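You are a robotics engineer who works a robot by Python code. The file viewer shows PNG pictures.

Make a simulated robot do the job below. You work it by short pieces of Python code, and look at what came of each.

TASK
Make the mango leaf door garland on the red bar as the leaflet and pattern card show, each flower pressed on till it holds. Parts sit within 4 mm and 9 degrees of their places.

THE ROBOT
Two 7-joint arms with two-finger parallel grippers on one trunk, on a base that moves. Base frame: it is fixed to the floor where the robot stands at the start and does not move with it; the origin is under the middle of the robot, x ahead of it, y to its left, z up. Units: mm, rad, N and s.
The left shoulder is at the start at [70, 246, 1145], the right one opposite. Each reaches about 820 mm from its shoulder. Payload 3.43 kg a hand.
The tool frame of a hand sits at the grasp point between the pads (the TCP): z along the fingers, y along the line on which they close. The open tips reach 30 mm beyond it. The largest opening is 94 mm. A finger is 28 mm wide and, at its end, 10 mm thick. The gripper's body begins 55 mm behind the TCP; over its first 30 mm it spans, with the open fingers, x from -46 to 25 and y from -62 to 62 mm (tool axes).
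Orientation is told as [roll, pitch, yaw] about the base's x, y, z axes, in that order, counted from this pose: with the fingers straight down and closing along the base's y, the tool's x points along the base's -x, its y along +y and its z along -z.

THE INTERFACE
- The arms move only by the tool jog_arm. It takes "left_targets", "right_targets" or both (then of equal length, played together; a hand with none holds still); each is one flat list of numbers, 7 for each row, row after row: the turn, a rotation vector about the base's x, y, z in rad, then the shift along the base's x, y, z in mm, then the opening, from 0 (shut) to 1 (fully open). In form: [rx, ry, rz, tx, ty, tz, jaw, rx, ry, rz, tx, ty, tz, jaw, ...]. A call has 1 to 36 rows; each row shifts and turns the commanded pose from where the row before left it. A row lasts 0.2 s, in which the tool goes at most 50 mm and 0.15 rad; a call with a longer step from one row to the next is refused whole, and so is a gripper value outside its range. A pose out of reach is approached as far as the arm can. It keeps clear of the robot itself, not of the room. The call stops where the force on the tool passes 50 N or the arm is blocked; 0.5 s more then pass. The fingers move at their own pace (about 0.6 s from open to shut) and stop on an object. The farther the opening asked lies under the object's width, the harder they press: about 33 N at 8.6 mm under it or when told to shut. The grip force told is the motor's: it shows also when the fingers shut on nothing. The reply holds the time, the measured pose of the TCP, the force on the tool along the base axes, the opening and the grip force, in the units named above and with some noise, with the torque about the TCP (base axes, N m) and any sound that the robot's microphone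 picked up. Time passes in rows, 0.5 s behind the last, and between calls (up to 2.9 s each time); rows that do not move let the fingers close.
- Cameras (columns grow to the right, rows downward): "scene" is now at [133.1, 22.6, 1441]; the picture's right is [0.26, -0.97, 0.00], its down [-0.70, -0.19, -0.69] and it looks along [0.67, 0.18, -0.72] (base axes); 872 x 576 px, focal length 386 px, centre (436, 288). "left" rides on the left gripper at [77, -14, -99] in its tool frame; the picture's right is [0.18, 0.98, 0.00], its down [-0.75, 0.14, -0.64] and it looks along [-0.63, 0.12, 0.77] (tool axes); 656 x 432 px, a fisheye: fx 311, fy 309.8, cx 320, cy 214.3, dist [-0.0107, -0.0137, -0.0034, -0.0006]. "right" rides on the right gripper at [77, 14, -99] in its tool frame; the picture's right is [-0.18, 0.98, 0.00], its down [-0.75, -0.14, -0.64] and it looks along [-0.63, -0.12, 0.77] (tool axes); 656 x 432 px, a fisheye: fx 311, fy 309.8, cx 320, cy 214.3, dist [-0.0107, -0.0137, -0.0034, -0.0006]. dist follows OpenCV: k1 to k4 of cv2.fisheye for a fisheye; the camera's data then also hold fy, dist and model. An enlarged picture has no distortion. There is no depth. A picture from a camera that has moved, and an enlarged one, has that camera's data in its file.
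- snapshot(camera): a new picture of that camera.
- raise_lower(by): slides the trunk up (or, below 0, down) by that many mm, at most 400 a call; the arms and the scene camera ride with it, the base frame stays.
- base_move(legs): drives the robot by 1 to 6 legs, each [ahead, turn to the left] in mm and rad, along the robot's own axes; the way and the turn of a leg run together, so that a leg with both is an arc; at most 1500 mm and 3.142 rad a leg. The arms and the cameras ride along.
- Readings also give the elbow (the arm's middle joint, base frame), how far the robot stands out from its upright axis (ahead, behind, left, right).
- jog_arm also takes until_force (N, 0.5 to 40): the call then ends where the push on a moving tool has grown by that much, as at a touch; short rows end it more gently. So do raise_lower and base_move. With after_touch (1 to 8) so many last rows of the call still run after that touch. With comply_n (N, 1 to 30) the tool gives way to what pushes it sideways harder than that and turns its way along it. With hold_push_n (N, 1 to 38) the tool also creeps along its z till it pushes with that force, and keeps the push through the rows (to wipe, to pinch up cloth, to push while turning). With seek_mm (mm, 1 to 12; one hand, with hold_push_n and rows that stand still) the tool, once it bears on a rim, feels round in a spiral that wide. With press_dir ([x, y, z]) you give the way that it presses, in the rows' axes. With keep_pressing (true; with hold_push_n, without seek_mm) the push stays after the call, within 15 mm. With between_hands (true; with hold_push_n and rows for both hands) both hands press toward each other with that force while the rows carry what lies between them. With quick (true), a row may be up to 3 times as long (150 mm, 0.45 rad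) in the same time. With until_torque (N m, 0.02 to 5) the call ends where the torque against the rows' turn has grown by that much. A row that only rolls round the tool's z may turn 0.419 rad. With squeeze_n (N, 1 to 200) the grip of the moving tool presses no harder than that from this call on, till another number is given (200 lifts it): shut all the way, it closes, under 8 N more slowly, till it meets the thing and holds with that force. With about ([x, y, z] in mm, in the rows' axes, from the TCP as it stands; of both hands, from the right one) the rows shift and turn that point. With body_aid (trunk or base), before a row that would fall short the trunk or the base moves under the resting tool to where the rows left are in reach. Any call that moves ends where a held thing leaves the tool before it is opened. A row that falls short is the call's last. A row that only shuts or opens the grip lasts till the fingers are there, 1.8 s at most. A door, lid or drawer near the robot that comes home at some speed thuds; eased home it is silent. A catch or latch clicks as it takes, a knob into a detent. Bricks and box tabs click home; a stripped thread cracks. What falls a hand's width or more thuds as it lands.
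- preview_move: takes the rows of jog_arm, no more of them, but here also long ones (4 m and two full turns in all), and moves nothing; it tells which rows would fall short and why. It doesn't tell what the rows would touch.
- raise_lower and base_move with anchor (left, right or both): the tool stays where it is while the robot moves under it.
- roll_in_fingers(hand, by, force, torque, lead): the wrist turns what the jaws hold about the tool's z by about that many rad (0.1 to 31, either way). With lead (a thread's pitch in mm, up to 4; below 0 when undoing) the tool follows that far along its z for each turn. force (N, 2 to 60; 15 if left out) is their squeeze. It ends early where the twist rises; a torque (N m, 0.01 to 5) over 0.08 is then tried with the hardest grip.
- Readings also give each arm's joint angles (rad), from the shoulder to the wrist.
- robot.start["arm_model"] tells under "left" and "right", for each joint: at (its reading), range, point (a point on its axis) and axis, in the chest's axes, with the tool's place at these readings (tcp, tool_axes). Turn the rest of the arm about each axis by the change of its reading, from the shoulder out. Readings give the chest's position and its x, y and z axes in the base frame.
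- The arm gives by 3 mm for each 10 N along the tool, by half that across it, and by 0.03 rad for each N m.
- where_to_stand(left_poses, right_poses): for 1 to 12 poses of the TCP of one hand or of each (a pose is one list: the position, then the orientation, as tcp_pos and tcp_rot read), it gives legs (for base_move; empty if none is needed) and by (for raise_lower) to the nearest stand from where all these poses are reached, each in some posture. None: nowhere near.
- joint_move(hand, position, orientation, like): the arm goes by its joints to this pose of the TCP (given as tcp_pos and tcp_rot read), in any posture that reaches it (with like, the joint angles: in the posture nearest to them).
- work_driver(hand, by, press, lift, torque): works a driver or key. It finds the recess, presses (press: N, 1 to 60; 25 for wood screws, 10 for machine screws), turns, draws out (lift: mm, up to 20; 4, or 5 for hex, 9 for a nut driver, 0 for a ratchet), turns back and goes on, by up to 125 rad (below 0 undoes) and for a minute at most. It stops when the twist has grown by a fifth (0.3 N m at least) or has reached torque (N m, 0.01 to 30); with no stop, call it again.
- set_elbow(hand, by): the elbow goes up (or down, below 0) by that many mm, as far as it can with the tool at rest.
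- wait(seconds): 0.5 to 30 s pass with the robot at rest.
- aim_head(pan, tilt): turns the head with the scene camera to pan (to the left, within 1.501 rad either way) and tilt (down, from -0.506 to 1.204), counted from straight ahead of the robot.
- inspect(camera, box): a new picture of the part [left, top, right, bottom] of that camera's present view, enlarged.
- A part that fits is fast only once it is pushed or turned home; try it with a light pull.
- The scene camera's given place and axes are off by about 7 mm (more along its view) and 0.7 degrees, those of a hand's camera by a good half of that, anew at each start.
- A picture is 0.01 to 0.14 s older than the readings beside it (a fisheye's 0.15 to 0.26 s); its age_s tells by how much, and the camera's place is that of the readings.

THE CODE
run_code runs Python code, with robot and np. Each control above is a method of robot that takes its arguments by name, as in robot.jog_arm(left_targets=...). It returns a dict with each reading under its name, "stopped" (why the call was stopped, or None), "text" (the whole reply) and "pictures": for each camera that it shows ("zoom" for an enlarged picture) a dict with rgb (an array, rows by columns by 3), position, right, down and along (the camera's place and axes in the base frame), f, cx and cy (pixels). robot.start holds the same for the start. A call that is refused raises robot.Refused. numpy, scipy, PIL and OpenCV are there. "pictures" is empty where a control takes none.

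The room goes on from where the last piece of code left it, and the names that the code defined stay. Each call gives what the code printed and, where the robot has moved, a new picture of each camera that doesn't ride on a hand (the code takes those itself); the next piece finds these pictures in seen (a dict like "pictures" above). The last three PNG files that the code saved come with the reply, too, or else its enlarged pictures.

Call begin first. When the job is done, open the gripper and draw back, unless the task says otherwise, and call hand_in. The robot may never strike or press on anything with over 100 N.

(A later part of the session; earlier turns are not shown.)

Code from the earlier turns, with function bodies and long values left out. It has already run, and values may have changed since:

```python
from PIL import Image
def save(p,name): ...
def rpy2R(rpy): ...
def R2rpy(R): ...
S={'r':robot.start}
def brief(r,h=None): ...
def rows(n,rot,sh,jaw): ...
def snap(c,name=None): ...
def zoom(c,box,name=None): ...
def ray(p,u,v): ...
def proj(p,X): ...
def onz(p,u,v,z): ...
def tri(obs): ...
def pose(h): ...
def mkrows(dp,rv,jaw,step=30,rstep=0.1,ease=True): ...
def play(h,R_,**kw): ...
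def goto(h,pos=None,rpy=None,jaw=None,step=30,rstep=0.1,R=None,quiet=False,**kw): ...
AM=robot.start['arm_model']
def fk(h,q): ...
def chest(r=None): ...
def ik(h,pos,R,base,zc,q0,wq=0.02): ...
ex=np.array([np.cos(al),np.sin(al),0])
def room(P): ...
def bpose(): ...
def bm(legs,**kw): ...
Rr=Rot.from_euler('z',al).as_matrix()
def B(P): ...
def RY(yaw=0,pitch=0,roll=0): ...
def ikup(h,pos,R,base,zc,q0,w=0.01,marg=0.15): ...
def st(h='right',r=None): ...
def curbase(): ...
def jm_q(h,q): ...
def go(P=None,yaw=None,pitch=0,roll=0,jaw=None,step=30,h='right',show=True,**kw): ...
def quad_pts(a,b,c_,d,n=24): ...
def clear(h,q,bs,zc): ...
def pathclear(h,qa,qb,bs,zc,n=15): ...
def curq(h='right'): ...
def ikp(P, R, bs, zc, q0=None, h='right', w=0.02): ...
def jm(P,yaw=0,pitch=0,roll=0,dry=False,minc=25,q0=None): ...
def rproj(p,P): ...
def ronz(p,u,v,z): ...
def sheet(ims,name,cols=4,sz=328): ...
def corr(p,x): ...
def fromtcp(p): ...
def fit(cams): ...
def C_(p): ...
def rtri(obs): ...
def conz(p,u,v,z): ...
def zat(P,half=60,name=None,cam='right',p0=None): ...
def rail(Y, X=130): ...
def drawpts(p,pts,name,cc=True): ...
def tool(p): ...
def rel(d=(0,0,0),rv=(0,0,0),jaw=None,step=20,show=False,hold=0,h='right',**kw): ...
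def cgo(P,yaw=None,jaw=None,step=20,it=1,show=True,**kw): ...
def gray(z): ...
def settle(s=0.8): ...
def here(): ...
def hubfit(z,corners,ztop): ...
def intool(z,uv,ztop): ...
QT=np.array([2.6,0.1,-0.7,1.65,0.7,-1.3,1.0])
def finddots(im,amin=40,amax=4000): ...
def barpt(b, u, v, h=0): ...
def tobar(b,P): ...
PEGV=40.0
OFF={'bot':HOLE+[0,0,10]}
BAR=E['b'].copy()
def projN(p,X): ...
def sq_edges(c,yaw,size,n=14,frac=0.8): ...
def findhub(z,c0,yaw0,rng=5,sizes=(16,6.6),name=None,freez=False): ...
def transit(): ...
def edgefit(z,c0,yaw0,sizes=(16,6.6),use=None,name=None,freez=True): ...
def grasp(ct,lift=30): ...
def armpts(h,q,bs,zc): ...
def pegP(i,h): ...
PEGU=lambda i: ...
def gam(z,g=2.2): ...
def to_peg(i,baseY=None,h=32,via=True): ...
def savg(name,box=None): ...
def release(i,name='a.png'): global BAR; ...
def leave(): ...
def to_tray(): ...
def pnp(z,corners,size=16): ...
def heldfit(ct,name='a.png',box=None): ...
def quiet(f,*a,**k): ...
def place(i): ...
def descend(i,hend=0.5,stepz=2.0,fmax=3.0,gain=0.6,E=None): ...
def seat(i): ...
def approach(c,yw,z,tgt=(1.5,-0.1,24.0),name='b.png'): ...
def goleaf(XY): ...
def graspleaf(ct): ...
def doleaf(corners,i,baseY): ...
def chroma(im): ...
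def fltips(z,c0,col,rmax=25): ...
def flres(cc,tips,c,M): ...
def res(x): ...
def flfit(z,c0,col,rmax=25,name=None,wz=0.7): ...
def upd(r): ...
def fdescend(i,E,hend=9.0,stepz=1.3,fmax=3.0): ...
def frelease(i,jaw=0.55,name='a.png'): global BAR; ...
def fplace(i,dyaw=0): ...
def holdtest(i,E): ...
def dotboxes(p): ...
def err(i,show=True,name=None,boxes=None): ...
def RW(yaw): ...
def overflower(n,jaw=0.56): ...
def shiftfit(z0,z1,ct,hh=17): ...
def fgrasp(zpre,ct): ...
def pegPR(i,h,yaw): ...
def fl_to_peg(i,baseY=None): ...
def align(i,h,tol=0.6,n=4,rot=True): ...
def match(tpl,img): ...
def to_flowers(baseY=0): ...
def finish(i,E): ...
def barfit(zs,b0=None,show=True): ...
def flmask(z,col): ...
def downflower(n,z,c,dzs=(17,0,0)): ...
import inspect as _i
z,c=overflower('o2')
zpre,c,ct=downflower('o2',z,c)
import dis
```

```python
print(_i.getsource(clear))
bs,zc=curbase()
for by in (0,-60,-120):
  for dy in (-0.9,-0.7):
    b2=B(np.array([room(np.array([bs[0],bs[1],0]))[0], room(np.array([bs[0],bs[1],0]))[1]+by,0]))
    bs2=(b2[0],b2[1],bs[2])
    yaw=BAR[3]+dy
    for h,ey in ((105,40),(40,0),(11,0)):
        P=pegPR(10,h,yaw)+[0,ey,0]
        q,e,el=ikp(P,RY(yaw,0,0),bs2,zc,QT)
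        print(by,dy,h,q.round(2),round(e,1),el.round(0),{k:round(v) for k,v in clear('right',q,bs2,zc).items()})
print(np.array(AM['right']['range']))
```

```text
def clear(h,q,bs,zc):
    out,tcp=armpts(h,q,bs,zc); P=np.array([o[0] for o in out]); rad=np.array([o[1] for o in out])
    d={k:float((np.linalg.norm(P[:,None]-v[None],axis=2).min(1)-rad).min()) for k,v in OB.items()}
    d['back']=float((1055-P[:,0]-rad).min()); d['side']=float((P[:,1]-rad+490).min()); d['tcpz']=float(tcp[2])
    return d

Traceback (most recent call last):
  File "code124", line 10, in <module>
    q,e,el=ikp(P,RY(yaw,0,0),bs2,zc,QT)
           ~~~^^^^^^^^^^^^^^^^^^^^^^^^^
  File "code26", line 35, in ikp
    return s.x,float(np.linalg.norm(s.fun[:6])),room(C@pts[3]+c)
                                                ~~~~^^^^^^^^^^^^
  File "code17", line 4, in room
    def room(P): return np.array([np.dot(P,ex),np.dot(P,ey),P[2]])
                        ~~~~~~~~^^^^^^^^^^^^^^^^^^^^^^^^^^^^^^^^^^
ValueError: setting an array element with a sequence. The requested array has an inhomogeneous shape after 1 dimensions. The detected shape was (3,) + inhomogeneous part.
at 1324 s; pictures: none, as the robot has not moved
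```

```python
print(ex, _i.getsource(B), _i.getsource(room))
ey=np.array([-ex[1],ex[0],0.]) if len(ex)==3 else np.array([-ex[1],ex[0]])
print(ey, room(pose('right')[0]), bpose())
import types
used=set()
def names(co):
    s={i_.argval for i_ in dis.get_instructions(co) if i_.opname=='LOAD_GLOBAL'}
    for k in co.co_consts:
        if isinstance(k,types.CodeType): s|=names(k)
    return s
for k_,v_ in list(globals().items()):
    if isinstance(v_,types.FunctionType) and v_.__code__.co_filename.startswith('code'): used|=names(v_.__code__)
print([n_ for n_ in ('f','by','dy','h','q','e','el','P','yaw','b2','bs2','bs','zc','c_','z','c','ct','dis','names','used','types') if n_ in used])
def _t():
    bs,zc=curbase()
    for by in (0,-60,-120):
      for dy in (-0.9,-0.7):
        b2=np.array([bs[0],bs[1],0])+by*ey
        bs2=(b2[0],b2[1],bs[2])
        yaw=BAR[3]+dy
        for h,oy in ((105,40),(40,0),(11,0)):
            P=pegPR(10,h,yaw)+[0,oy,0]
            q,e,el=ikp(P,RY(yaw,0,0),bs2,zc,QT)
            print(by,dy,h,q.round(2),round(e,1),el.round(0),{k:round(v) for k,v in clear('right',q,bs2,zc).items()})
_t()
print(np.array(AM['right']['range']))
```

```text
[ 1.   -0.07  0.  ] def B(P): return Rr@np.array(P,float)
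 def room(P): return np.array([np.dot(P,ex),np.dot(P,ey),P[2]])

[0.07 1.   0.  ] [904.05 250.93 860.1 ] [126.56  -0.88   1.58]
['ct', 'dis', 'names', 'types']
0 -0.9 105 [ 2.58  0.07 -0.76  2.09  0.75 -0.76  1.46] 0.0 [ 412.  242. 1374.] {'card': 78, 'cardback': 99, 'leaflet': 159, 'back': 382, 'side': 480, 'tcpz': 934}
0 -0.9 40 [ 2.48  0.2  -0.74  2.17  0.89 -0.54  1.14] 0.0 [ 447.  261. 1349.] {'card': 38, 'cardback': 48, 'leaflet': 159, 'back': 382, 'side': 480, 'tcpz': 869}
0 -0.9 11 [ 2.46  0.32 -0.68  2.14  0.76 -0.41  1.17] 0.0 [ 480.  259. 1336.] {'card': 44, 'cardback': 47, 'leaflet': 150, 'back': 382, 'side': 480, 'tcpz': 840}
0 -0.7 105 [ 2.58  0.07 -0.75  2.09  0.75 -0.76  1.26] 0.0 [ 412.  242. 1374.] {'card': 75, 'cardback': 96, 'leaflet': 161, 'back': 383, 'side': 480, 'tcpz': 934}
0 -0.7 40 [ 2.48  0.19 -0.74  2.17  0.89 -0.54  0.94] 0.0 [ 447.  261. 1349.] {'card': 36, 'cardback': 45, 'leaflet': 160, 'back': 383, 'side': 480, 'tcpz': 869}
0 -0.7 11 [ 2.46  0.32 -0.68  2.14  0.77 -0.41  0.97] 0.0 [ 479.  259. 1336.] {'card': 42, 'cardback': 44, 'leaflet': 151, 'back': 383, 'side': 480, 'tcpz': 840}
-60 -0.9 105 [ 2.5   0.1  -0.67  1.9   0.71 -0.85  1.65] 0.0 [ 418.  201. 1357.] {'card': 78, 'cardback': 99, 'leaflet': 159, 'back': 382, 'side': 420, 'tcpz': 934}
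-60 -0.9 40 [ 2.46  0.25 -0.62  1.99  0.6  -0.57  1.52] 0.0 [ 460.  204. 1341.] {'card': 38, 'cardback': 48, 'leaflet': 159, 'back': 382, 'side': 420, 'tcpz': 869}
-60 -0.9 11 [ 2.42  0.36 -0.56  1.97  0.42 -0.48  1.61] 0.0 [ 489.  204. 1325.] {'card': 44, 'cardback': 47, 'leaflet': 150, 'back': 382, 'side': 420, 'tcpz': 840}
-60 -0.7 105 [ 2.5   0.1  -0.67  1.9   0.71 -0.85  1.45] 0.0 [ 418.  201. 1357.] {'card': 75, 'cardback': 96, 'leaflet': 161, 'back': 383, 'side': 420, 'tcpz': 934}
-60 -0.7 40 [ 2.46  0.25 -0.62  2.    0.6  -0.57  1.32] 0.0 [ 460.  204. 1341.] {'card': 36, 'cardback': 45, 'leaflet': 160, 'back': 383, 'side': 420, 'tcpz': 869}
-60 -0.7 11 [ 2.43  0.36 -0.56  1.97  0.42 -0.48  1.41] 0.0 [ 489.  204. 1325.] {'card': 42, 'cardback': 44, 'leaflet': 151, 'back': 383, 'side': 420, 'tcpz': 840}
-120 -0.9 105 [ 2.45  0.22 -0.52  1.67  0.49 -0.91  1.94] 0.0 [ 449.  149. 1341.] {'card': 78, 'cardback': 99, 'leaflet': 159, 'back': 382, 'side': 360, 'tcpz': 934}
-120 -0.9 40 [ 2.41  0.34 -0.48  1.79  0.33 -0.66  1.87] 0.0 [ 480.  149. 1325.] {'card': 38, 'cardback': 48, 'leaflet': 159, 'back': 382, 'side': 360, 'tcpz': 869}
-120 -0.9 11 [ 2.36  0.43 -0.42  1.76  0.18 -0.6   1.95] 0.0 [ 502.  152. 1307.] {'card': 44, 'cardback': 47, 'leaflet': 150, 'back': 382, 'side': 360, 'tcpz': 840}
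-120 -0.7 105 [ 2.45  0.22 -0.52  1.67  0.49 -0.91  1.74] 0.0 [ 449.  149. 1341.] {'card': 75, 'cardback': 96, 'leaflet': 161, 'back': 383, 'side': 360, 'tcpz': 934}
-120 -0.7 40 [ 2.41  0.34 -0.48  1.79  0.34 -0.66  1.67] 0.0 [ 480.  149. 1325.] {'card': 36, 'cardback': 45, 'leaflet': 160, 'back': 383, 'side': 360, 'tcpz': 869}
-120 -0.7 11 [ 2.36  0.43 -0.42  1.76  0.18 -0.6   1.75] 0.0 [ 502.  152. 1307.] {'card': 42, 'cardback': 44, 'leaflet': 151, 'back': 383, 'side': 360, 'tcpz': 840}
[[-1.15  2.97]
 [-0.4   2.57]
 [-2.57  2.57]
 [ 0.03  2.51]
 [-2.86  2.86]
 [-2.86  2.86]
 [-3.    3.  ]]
at 1324 s; pictures: none, as the robot has not moved
```

```python
fl_to_peg(10,-120)
E=err(10,name='a.png')
print(S['dots'] if len(str(S['dots']))<1500 else len(S['dots']))
save(snap('right'),'b.png')
```

```text
jm q [ 2.75  0.02 -0.75  1.85  0.62 -1.2   1.93] e 0.0 elb [ 397.  200. 1402.] {'card': 177, 'cardback': 193, 'leaflet': 57, 'back': 87, 'side': 480, 'tcpz': 951}
right P [ 620.09  398.7  1059.5 ] rpy [-0.003, -0.004, -0.9] F [-0.5, -0.3, -0.3] w 39.5 gf 18.9 elb [ 398.  202. 1400.] q [ 2.75  0.01 -0.75  1.84  0.62 -1.2   1.93] t 1327.7 
base [ 126.07 -116.99] 1.5647 
jm q [ 2.45  0.21 -0.51  1.67  0.49 -0.91  1.94] e 0.0 elb [ 449.  149. 1341.] {'card': 78, 'cardback': 99, 'leaflet': 159, 'back': 366, 'side': 361, 'tcpz': 934}
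right P [609.18 349.13 934.7 ] rpy [-0.004, -0.002, -0.835] F [-0.6, 0.4, -0.7] w 39.5 gf 19.4 elb [ 445.  151. 1341.] q [ 2.44  0.2  -0.52  1.66  0.51 -0.93  1.93] t 1331.3 
right P [610.68 308.54 869.2 ] rpy [-0.006, -0.002, -0.834] F [-0.1, -0.3, -0.7] w 39.5 gf 18.7 elb [ 467.  155. 1320.] q [ 2.38  0.28 -0.51  1.78  0.47 -0.69  1.78] t 1333.5 
e [-0.71 -1.28] h 39.98 dyaw -0.901 tilt -0.004 -0.000 F [0.0, 0.1, 0.5] n 5 rms 0.05
[36, 37, 38, 39, 40]
at 1334 s; pictures: scene, a.png, b.png
```

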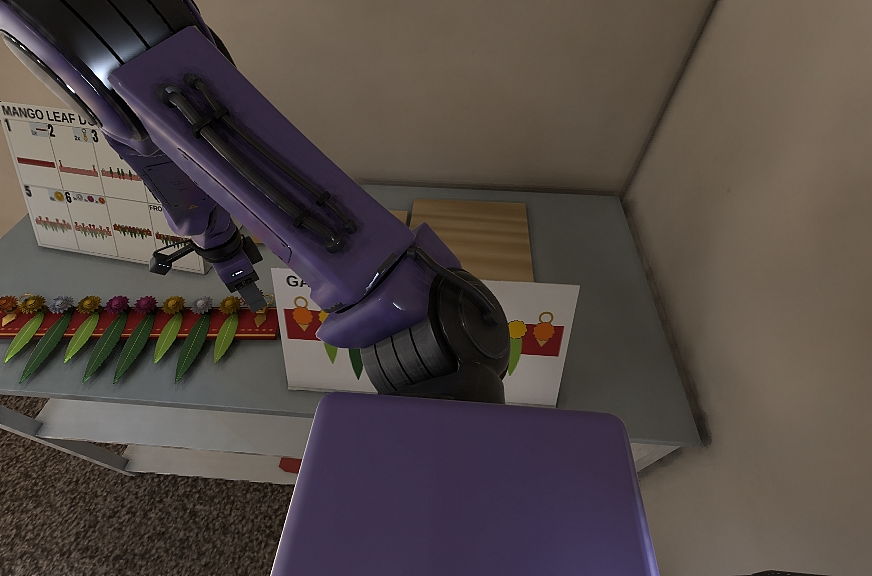

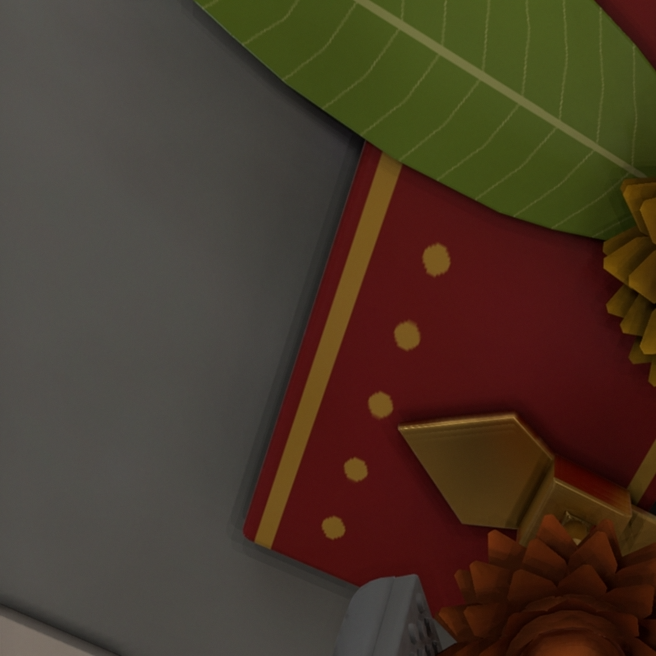

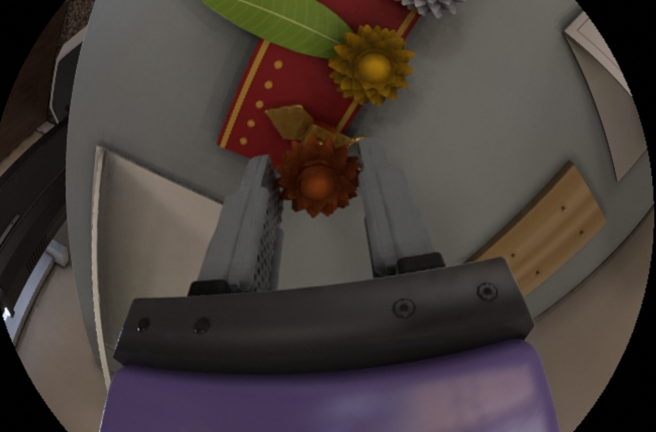

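```python
E=align(10,24.5)
print(S['dots'], E['b'], BAR)
Image.fromarray(gam(E['z'])).save('a.png')
```

```text
e [-0.89 -1.19] h 40.21 dyaw -0.901 tilt -0.004 -0.000 F [0.5, -0.4, 0.3] n 5 rms 0.05
e [ 0.58 -0.03] h 24.16 dyaw -0.902 tilt 0.009 -0.001 F [-0.1, 0.1, 0.3] n 5 rms 0.05
[36, 37, 38, 39, 40] [540.53 815.19 793.32   0.07] [537.31 815.28 793.6    0.07]
at 1336 s; pictures: scene, a.png
```

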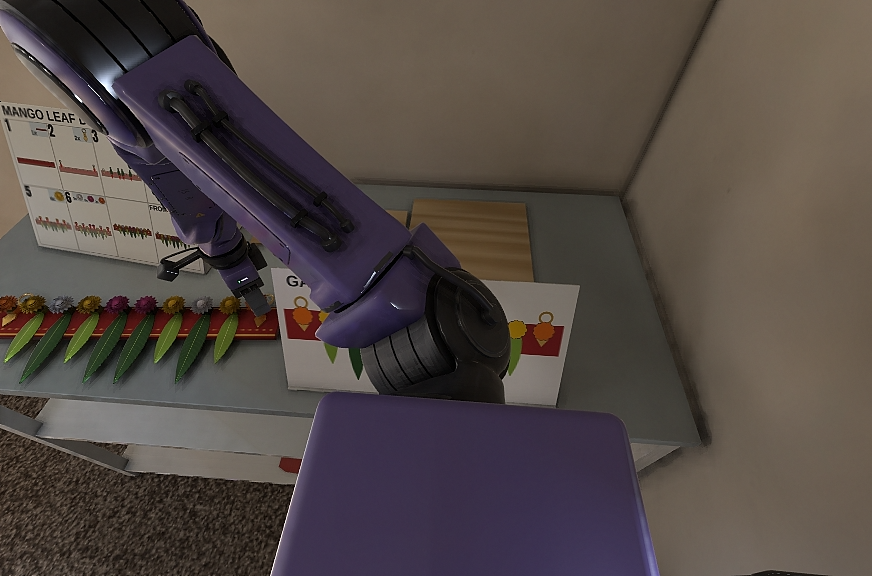

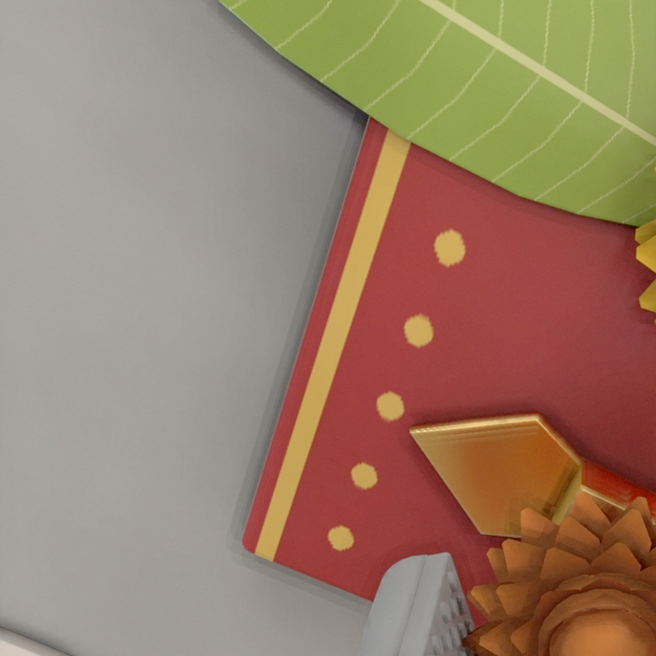

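```python
finish(10,E)
```

```text
e [-0.6   0.14] h 23.07 dyaw -0.902 tilt 0.007 0.001 F [-0.6, -0.2, -0.6] n 5 rms 0.05
e [ 0.06 -0.63] h 21.86 dyaw -0.901 tilt 0.008 -0.000 F [0.1, 0.5, -0.2] n 5 rms 0.05
e [-0.06 -0.5 ] h 20.54 dyaw -0.901 tilt 0.007 0.001 F [-0.6, 0.1, -0.2] n 5 rms 0.05
e [-0.23 -0.39] h 19.52 dyaw -0.901 tilt 0.008 0.000 F [-0.1, 0.3, -0.1] n 5 rms 0.05
e [-0.3  -0.14] h 17.73 dyaw -0.901 tilt 0.009 -0.001 F [0.7, -0.3, 0.1] n 5 rms 0.05
e [ 0.11 -0.03] h 15.91 dyaw -0.901 tilt 0.008 -0.000 F [-0.1, 0.1, -0.4] n 5 rms 0.05
e [-0.03  0.07] h 14.62 dyaw -0.901 tilt 0.006 -0.001 F [0.0, 0.2, 1.2] n 5 rms 0.05
e [-0.14  0.16] h 13.48 dyaw -0.901 tilt 0.007 0.000 F [0.4, -0.3, -0.5] n 5 rms 0.05
e [0.41 0.28] h 12.47 dyaw -0.901 tilt 0.007 -0.000 F [-0.9, -0.4, -0.6] n 5 rms 0.05
e [0.19 0.36] h 11.35 dyaw -0.901 tilt 0.007 0.001 F [0.0, -0.3, 0.3] n 5 rms 0.04
>> ['heard: snap']
e [0.18 0.41] h 11.36 dyaw -0.901 tilt 0.013 0.001 F [-1.3, -1.6, 4.2] n 5 rms 0.05
hold test 10 [('push', np.float64(11.0), np.float64(11.41)), ('pull', np.float64(-2.3), np.float64(11.17))] OK
right P [612.55 306.16 885.1 ] rpy [0.006, 0.003, -0.835] F [-0.2, -0.6, -0.5] w 49.4 gf 0.0 elb [ 465.  151. 1332.] q [ 2.42  0.26 -0.53  1.8   0.48 -0.71  1.78] t 1362.7 
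e [0.29 1.15] h 56.75 dyaw -0.901 tilt 0.004 0.003 F [0.8, 0.1, -0.8] n 5 rms 0.05
at 1363 s; pictures: scene, a.png
```

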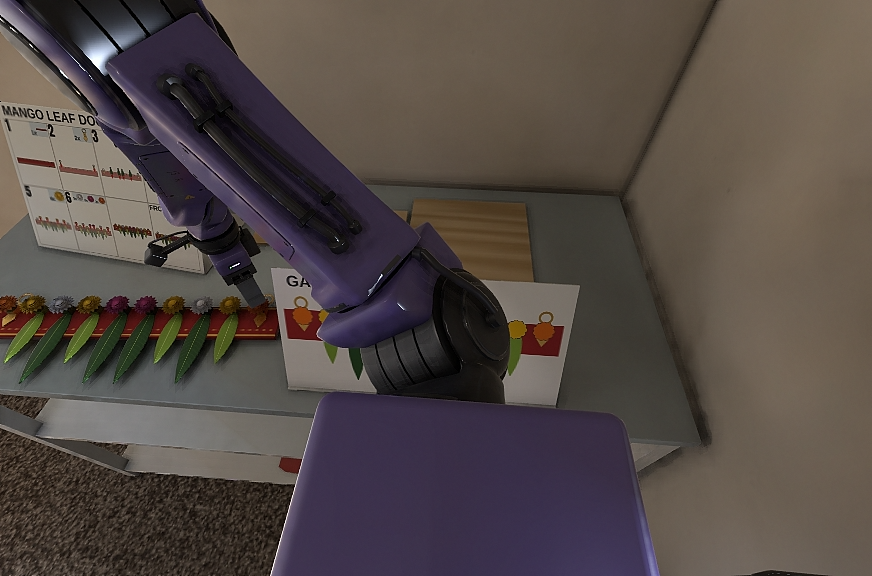

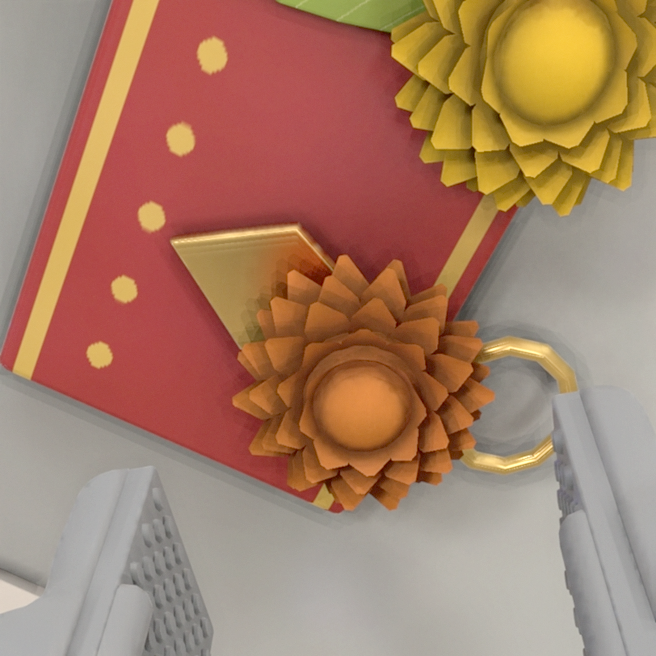

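```python
r=rel((0,45,20),step=15); r=rel((0,20,90),step=25,show=True)
transit()
rail(100,X=126)
r=settle(0.6)
save(snap('right'),'a.png')
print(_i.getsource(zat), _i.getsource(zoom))
```

```text
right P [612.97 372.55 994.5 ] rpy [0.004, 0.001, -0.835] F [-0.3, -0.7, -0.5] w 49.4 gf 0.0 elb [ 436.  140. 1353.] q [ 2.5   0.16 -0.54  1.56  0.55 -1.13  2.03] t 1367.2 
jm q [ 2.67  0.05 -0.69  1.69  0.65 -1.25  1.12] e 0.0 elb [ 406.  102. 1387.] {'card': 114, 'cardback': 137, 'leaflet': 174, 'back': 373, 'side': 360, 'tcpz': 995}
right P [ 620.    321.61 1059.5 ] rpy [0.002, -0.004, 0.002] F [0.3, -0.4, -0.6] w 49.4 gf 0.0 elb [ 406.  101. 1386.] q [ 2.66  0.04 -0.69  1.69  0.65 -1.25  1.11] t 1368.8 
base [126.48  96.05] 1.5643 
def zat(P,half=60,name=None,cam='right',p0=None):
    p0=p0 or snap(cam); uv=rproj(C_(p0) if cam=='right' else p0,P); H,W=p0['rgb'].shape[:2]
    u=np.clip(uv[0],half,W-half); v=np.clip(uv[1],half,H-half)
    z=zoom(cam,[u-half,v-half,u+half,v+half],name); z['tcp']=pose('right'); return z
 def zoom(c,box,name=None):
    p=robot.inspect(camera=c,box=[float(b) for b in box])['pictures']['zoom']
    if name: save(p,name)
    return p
at 1371 s; pictures: scene, a.png
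```

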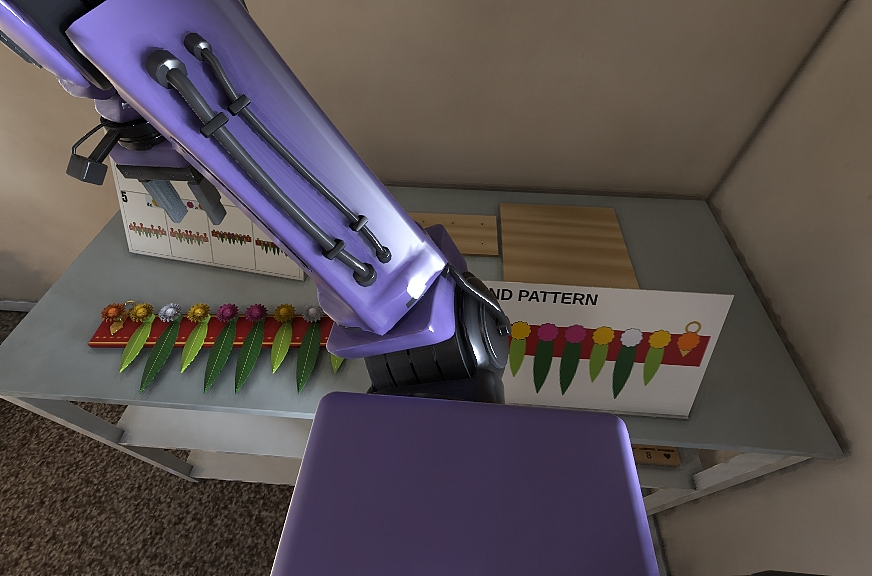

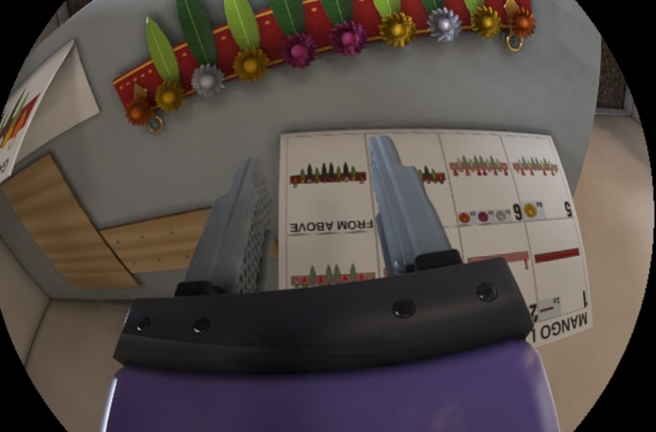

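```python
zoom('right',[280,130,380,245],'c.png')
r=rel((-130,0,0),step=25,show=True)
r=settle(0.6)
p0=snap('right')
save(p0,'a.png')
z=zoom('right',[90,0,560,230]); Image.fromarray(np.rot90(gam(z),2)).save('b.png')
im=Image.open('c.png').rotate(180); im.save('c.png')
```

```text
right P [ 491.03  538.74 1059.2 ] rpy [0.004, -0.005, 0.001] F [0.2, 0.0, -0.2] w 49.4 gf 0.1 elb [ 323.  287. 1399.] q [ 2.79 -0.22 -0.48  1.94  0.74 -1.2   1.27] t 1373.5
at 1374 s; pictures: scene, a.png, b.png, c.png
```

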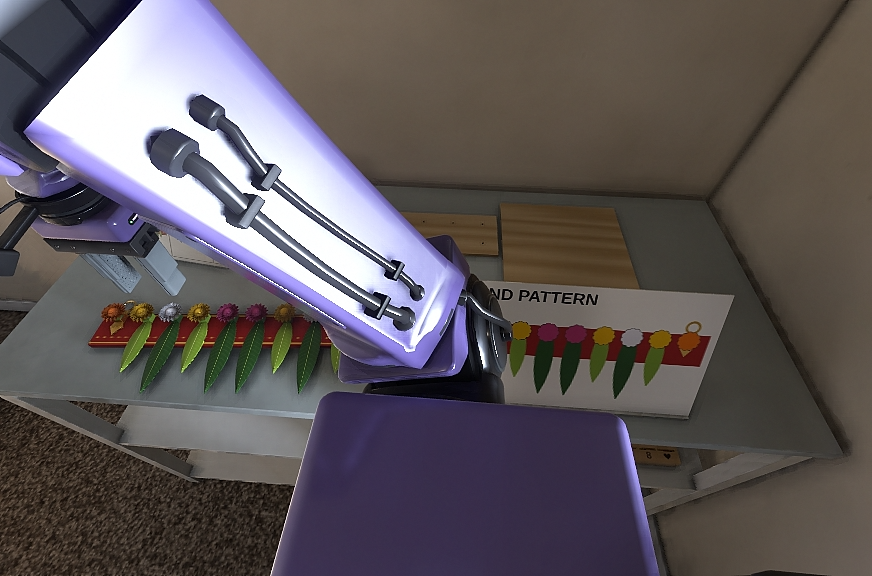

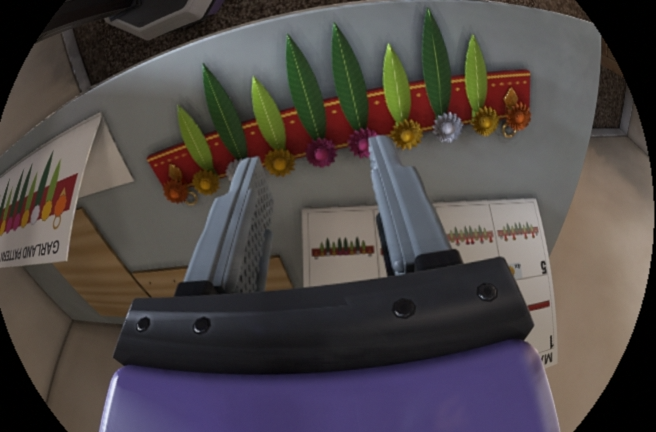

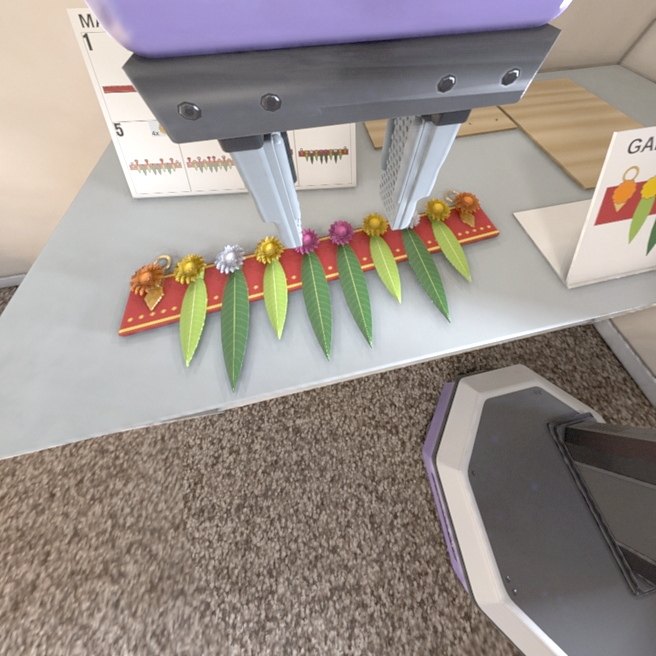

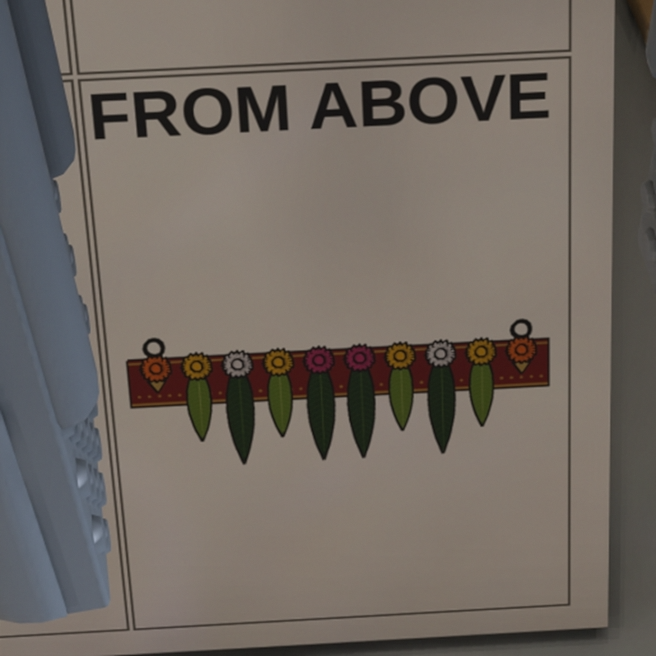

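```python
r=rel((65,0,0),step=25,show=True)
r=settle(0.8)
p0=snap('right')
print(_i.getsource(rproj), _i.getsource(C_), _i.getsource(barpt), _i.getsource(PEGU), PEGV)
def ortho(p0,hh,s=1.5):
    cams=[]
    for i in (1.5,3.5,5.5,7.5,9.5):
        P=barpt(BAR,PEGU(i),PEGV-55,10)
        cams.append(zat(P,75,p0=p0))
    return cams
cams=ortho(p0,10)
print([c_['rgb'].shape for c_ in cams], BAR)
```

```text
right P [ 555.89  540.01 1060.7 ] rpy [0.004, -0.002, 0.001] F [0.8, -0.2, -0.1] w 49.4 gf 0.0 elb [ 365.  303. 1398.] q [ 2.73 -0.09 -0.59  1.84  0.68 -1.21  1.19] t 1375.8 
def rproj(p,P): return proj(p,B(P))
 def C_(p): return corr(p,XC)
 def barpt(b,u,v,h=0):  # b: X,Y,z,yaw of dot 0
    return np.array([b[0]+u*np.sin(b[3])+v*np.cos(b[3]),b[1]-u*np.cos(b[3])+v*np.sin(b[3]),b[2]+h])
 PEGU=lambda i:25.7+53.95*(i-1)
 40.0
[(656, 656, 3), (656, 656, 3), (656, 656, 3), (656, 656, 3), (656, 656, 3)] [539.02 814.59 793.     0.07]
at 1377 s; pictures: scene, 3121_zoom.png, 3122_zoom.png, 3123_zoom.png
```

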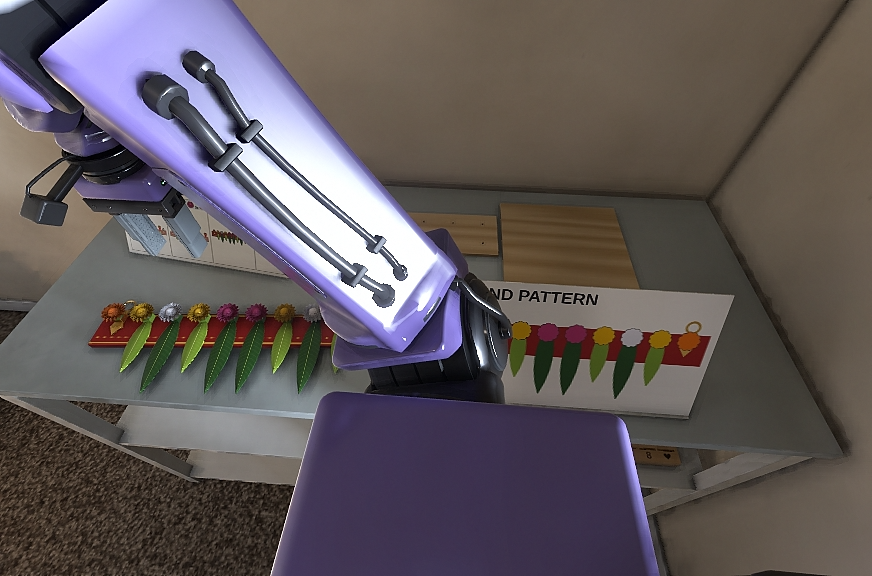

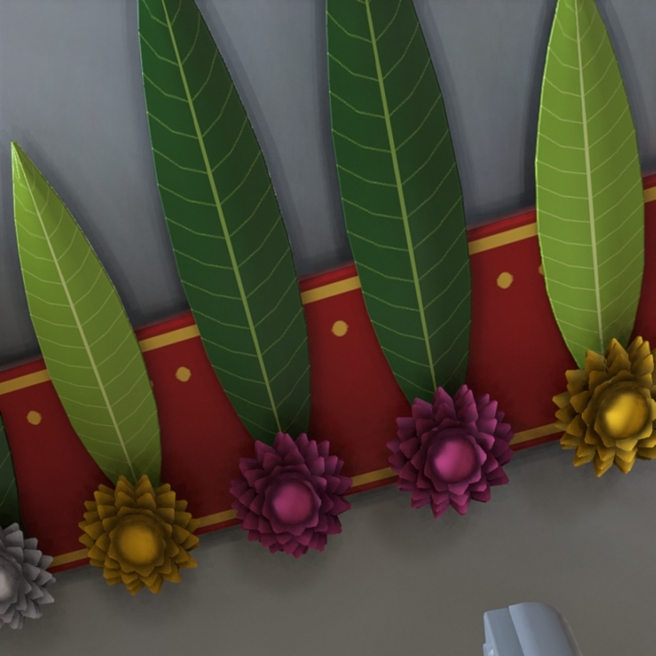

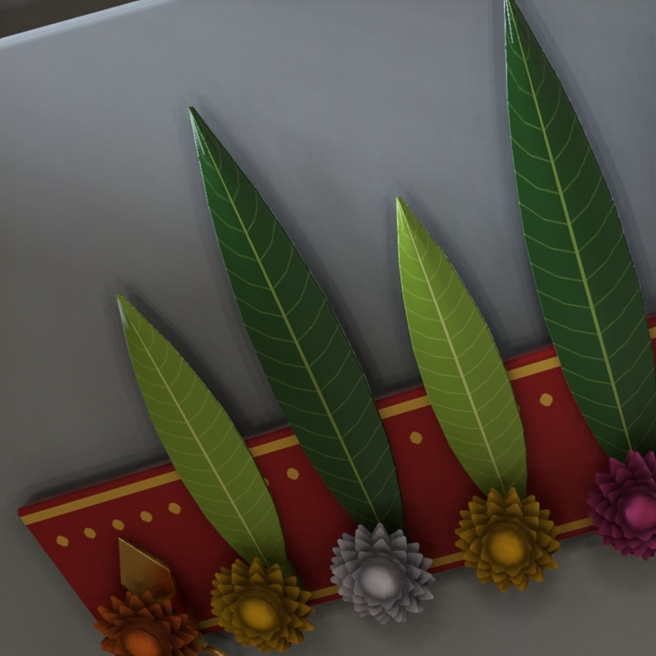

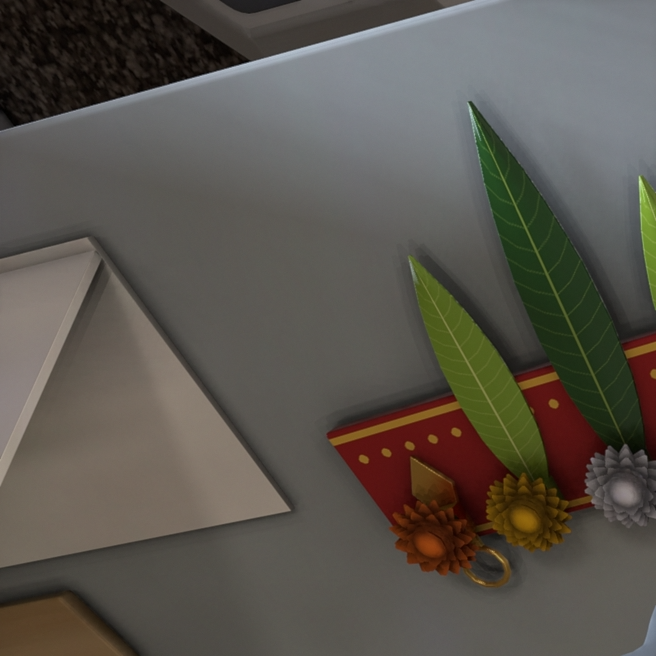

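```python
import cv2
def ortho2(cams,hh,s=2.0):
    us=np.arange(-25,565,1/s); vs=np.arange(100,-130,-1/s)
    U,V=np.meshgrid(us,vs); b=BAR
    Pr=np.stack([b[0]+U*np.sin(b[3])+V*np.cos(b[3]),b[1]-U*np.cos(b[3])+V*np.sin(b[3]),np.full_like(U,b[2]+hh)],-1)
    Pb=Pr@Rr.T
    out=np.zeros(U.shape+(3,),np.uint8); best=np.full(U.shape,1e9)
    for zc_ in cams:
        cc=C_(zc_); D=Pb-np.array(cc['position'])
        w=D@np.array(cc['along']); x=cc['cx']+cc['f']*(D@np.array(cc['right']))/w; y=cc['cy']+cc['f']*(D@np.array(cc['down']))/w
        im=cv2.remap(zc_['rgb'],x.astype(np.float32),y.astype(np.float32),cv2.INTER_LINEAR)
        dd=np.maximum(abs(x-328),abs(y-328)); m=(dd<327)&(dd<best)
        out[m]=im[m]; best[m]=dd[m]
    out=(255*(out/255.)**0.65).astype(np.uint8)
    for i in range(1,11):
        xx=int(round((PEGU(i)+25)*s)); yy=int(round((100-PEGV)*s))
        cv2.line(out,(xx,0),(xx,out.shape[0]),(0,255,255),1); cv2.circle(out,(xx,yy),8,(0,0,255),1)
    return out
Image.fromarray(ortho2(cams,3)).save('a.png'); Image.fromarray(ortho2(cams,33)).save('b.png')
```

```text
at 1377 s; pictures: a.png, b.png
```

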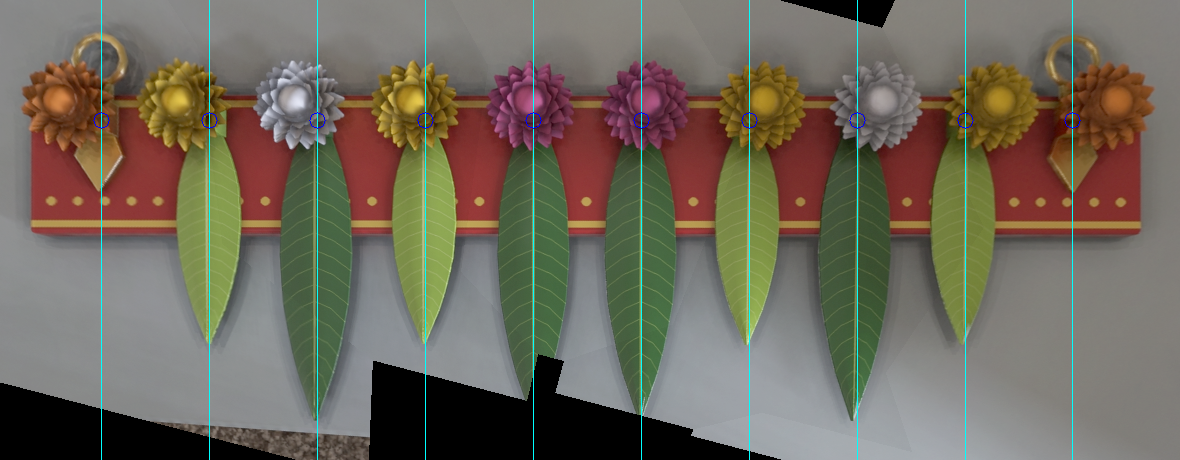

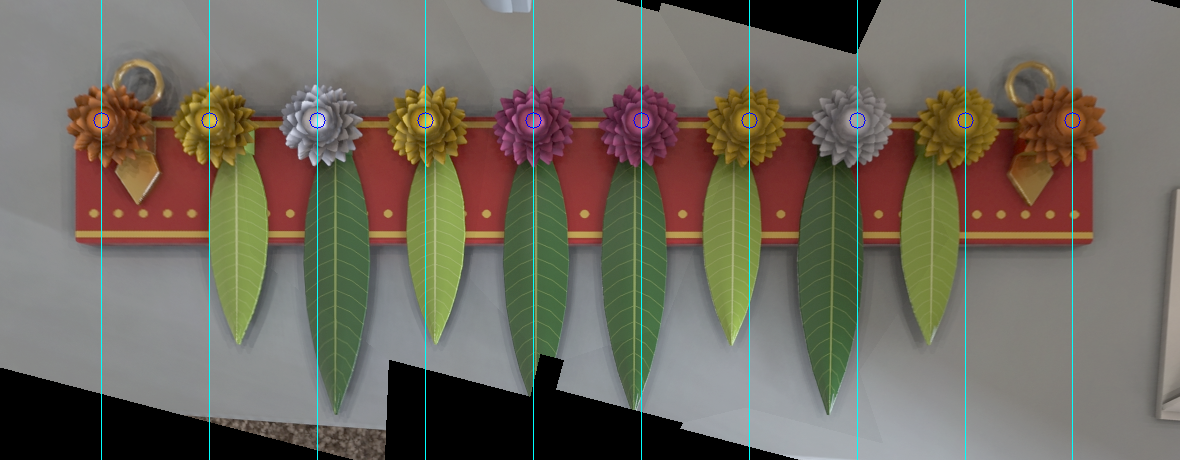

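```python
r=rel((-40,40,30),jaw=1.0,step=25,show=True)
r=settle(1.0)
print(r['left_opening'] if 'left_opening' in r else [k for k in r if 'left' in k], r['left_force'], r['right_force'])
zoom('scene',[70,230,370,430],'a.png')
save(snap('right'),'b.png')
```

```text
right P [ 515.78  579.34 1090.6 ] rpy [-0.001, -0.006, -0.001] F [-0.5, 0.5, -1.4] w 94.1 gf 0.1 elb [ 344.  312. 1394.] q [ 2.71 -0.15 -0.53  1.7   0.75 -1.35  1.35] t 1378.2 
['left_tcp_pos', 'left_tcp_rot', 'left_force', 'left_mean force', 'left_moment', 'left_grip_width', 'left_grip_force', 'left_joint angles', 'left_elbow', 'trunk travel left (down, up)'] [0.5, -0.3, -1.1] [0.8, -1.1, 0.4]
at 1379 s; pictures: scene, a.png, b.png
```

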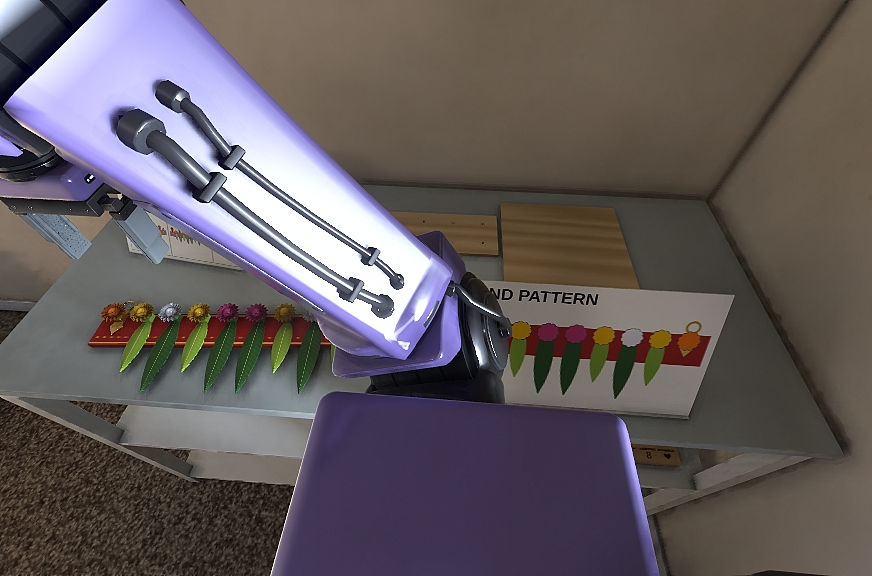

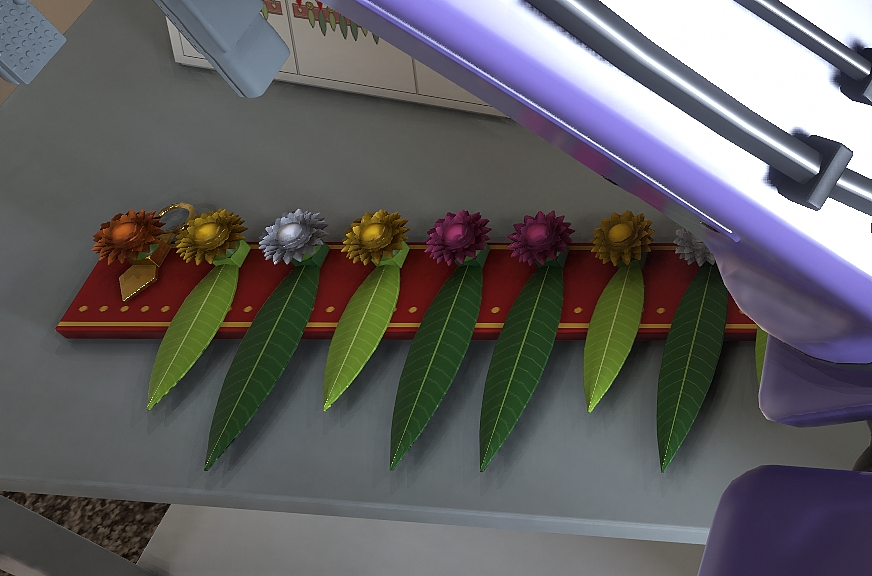

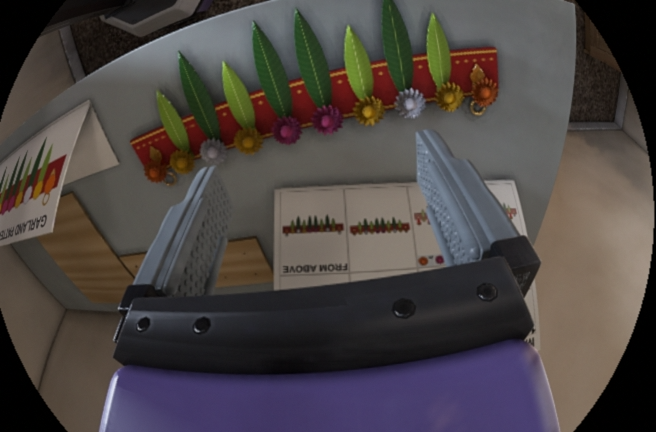

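Request:
hand_in()

```text
Handed in.
```

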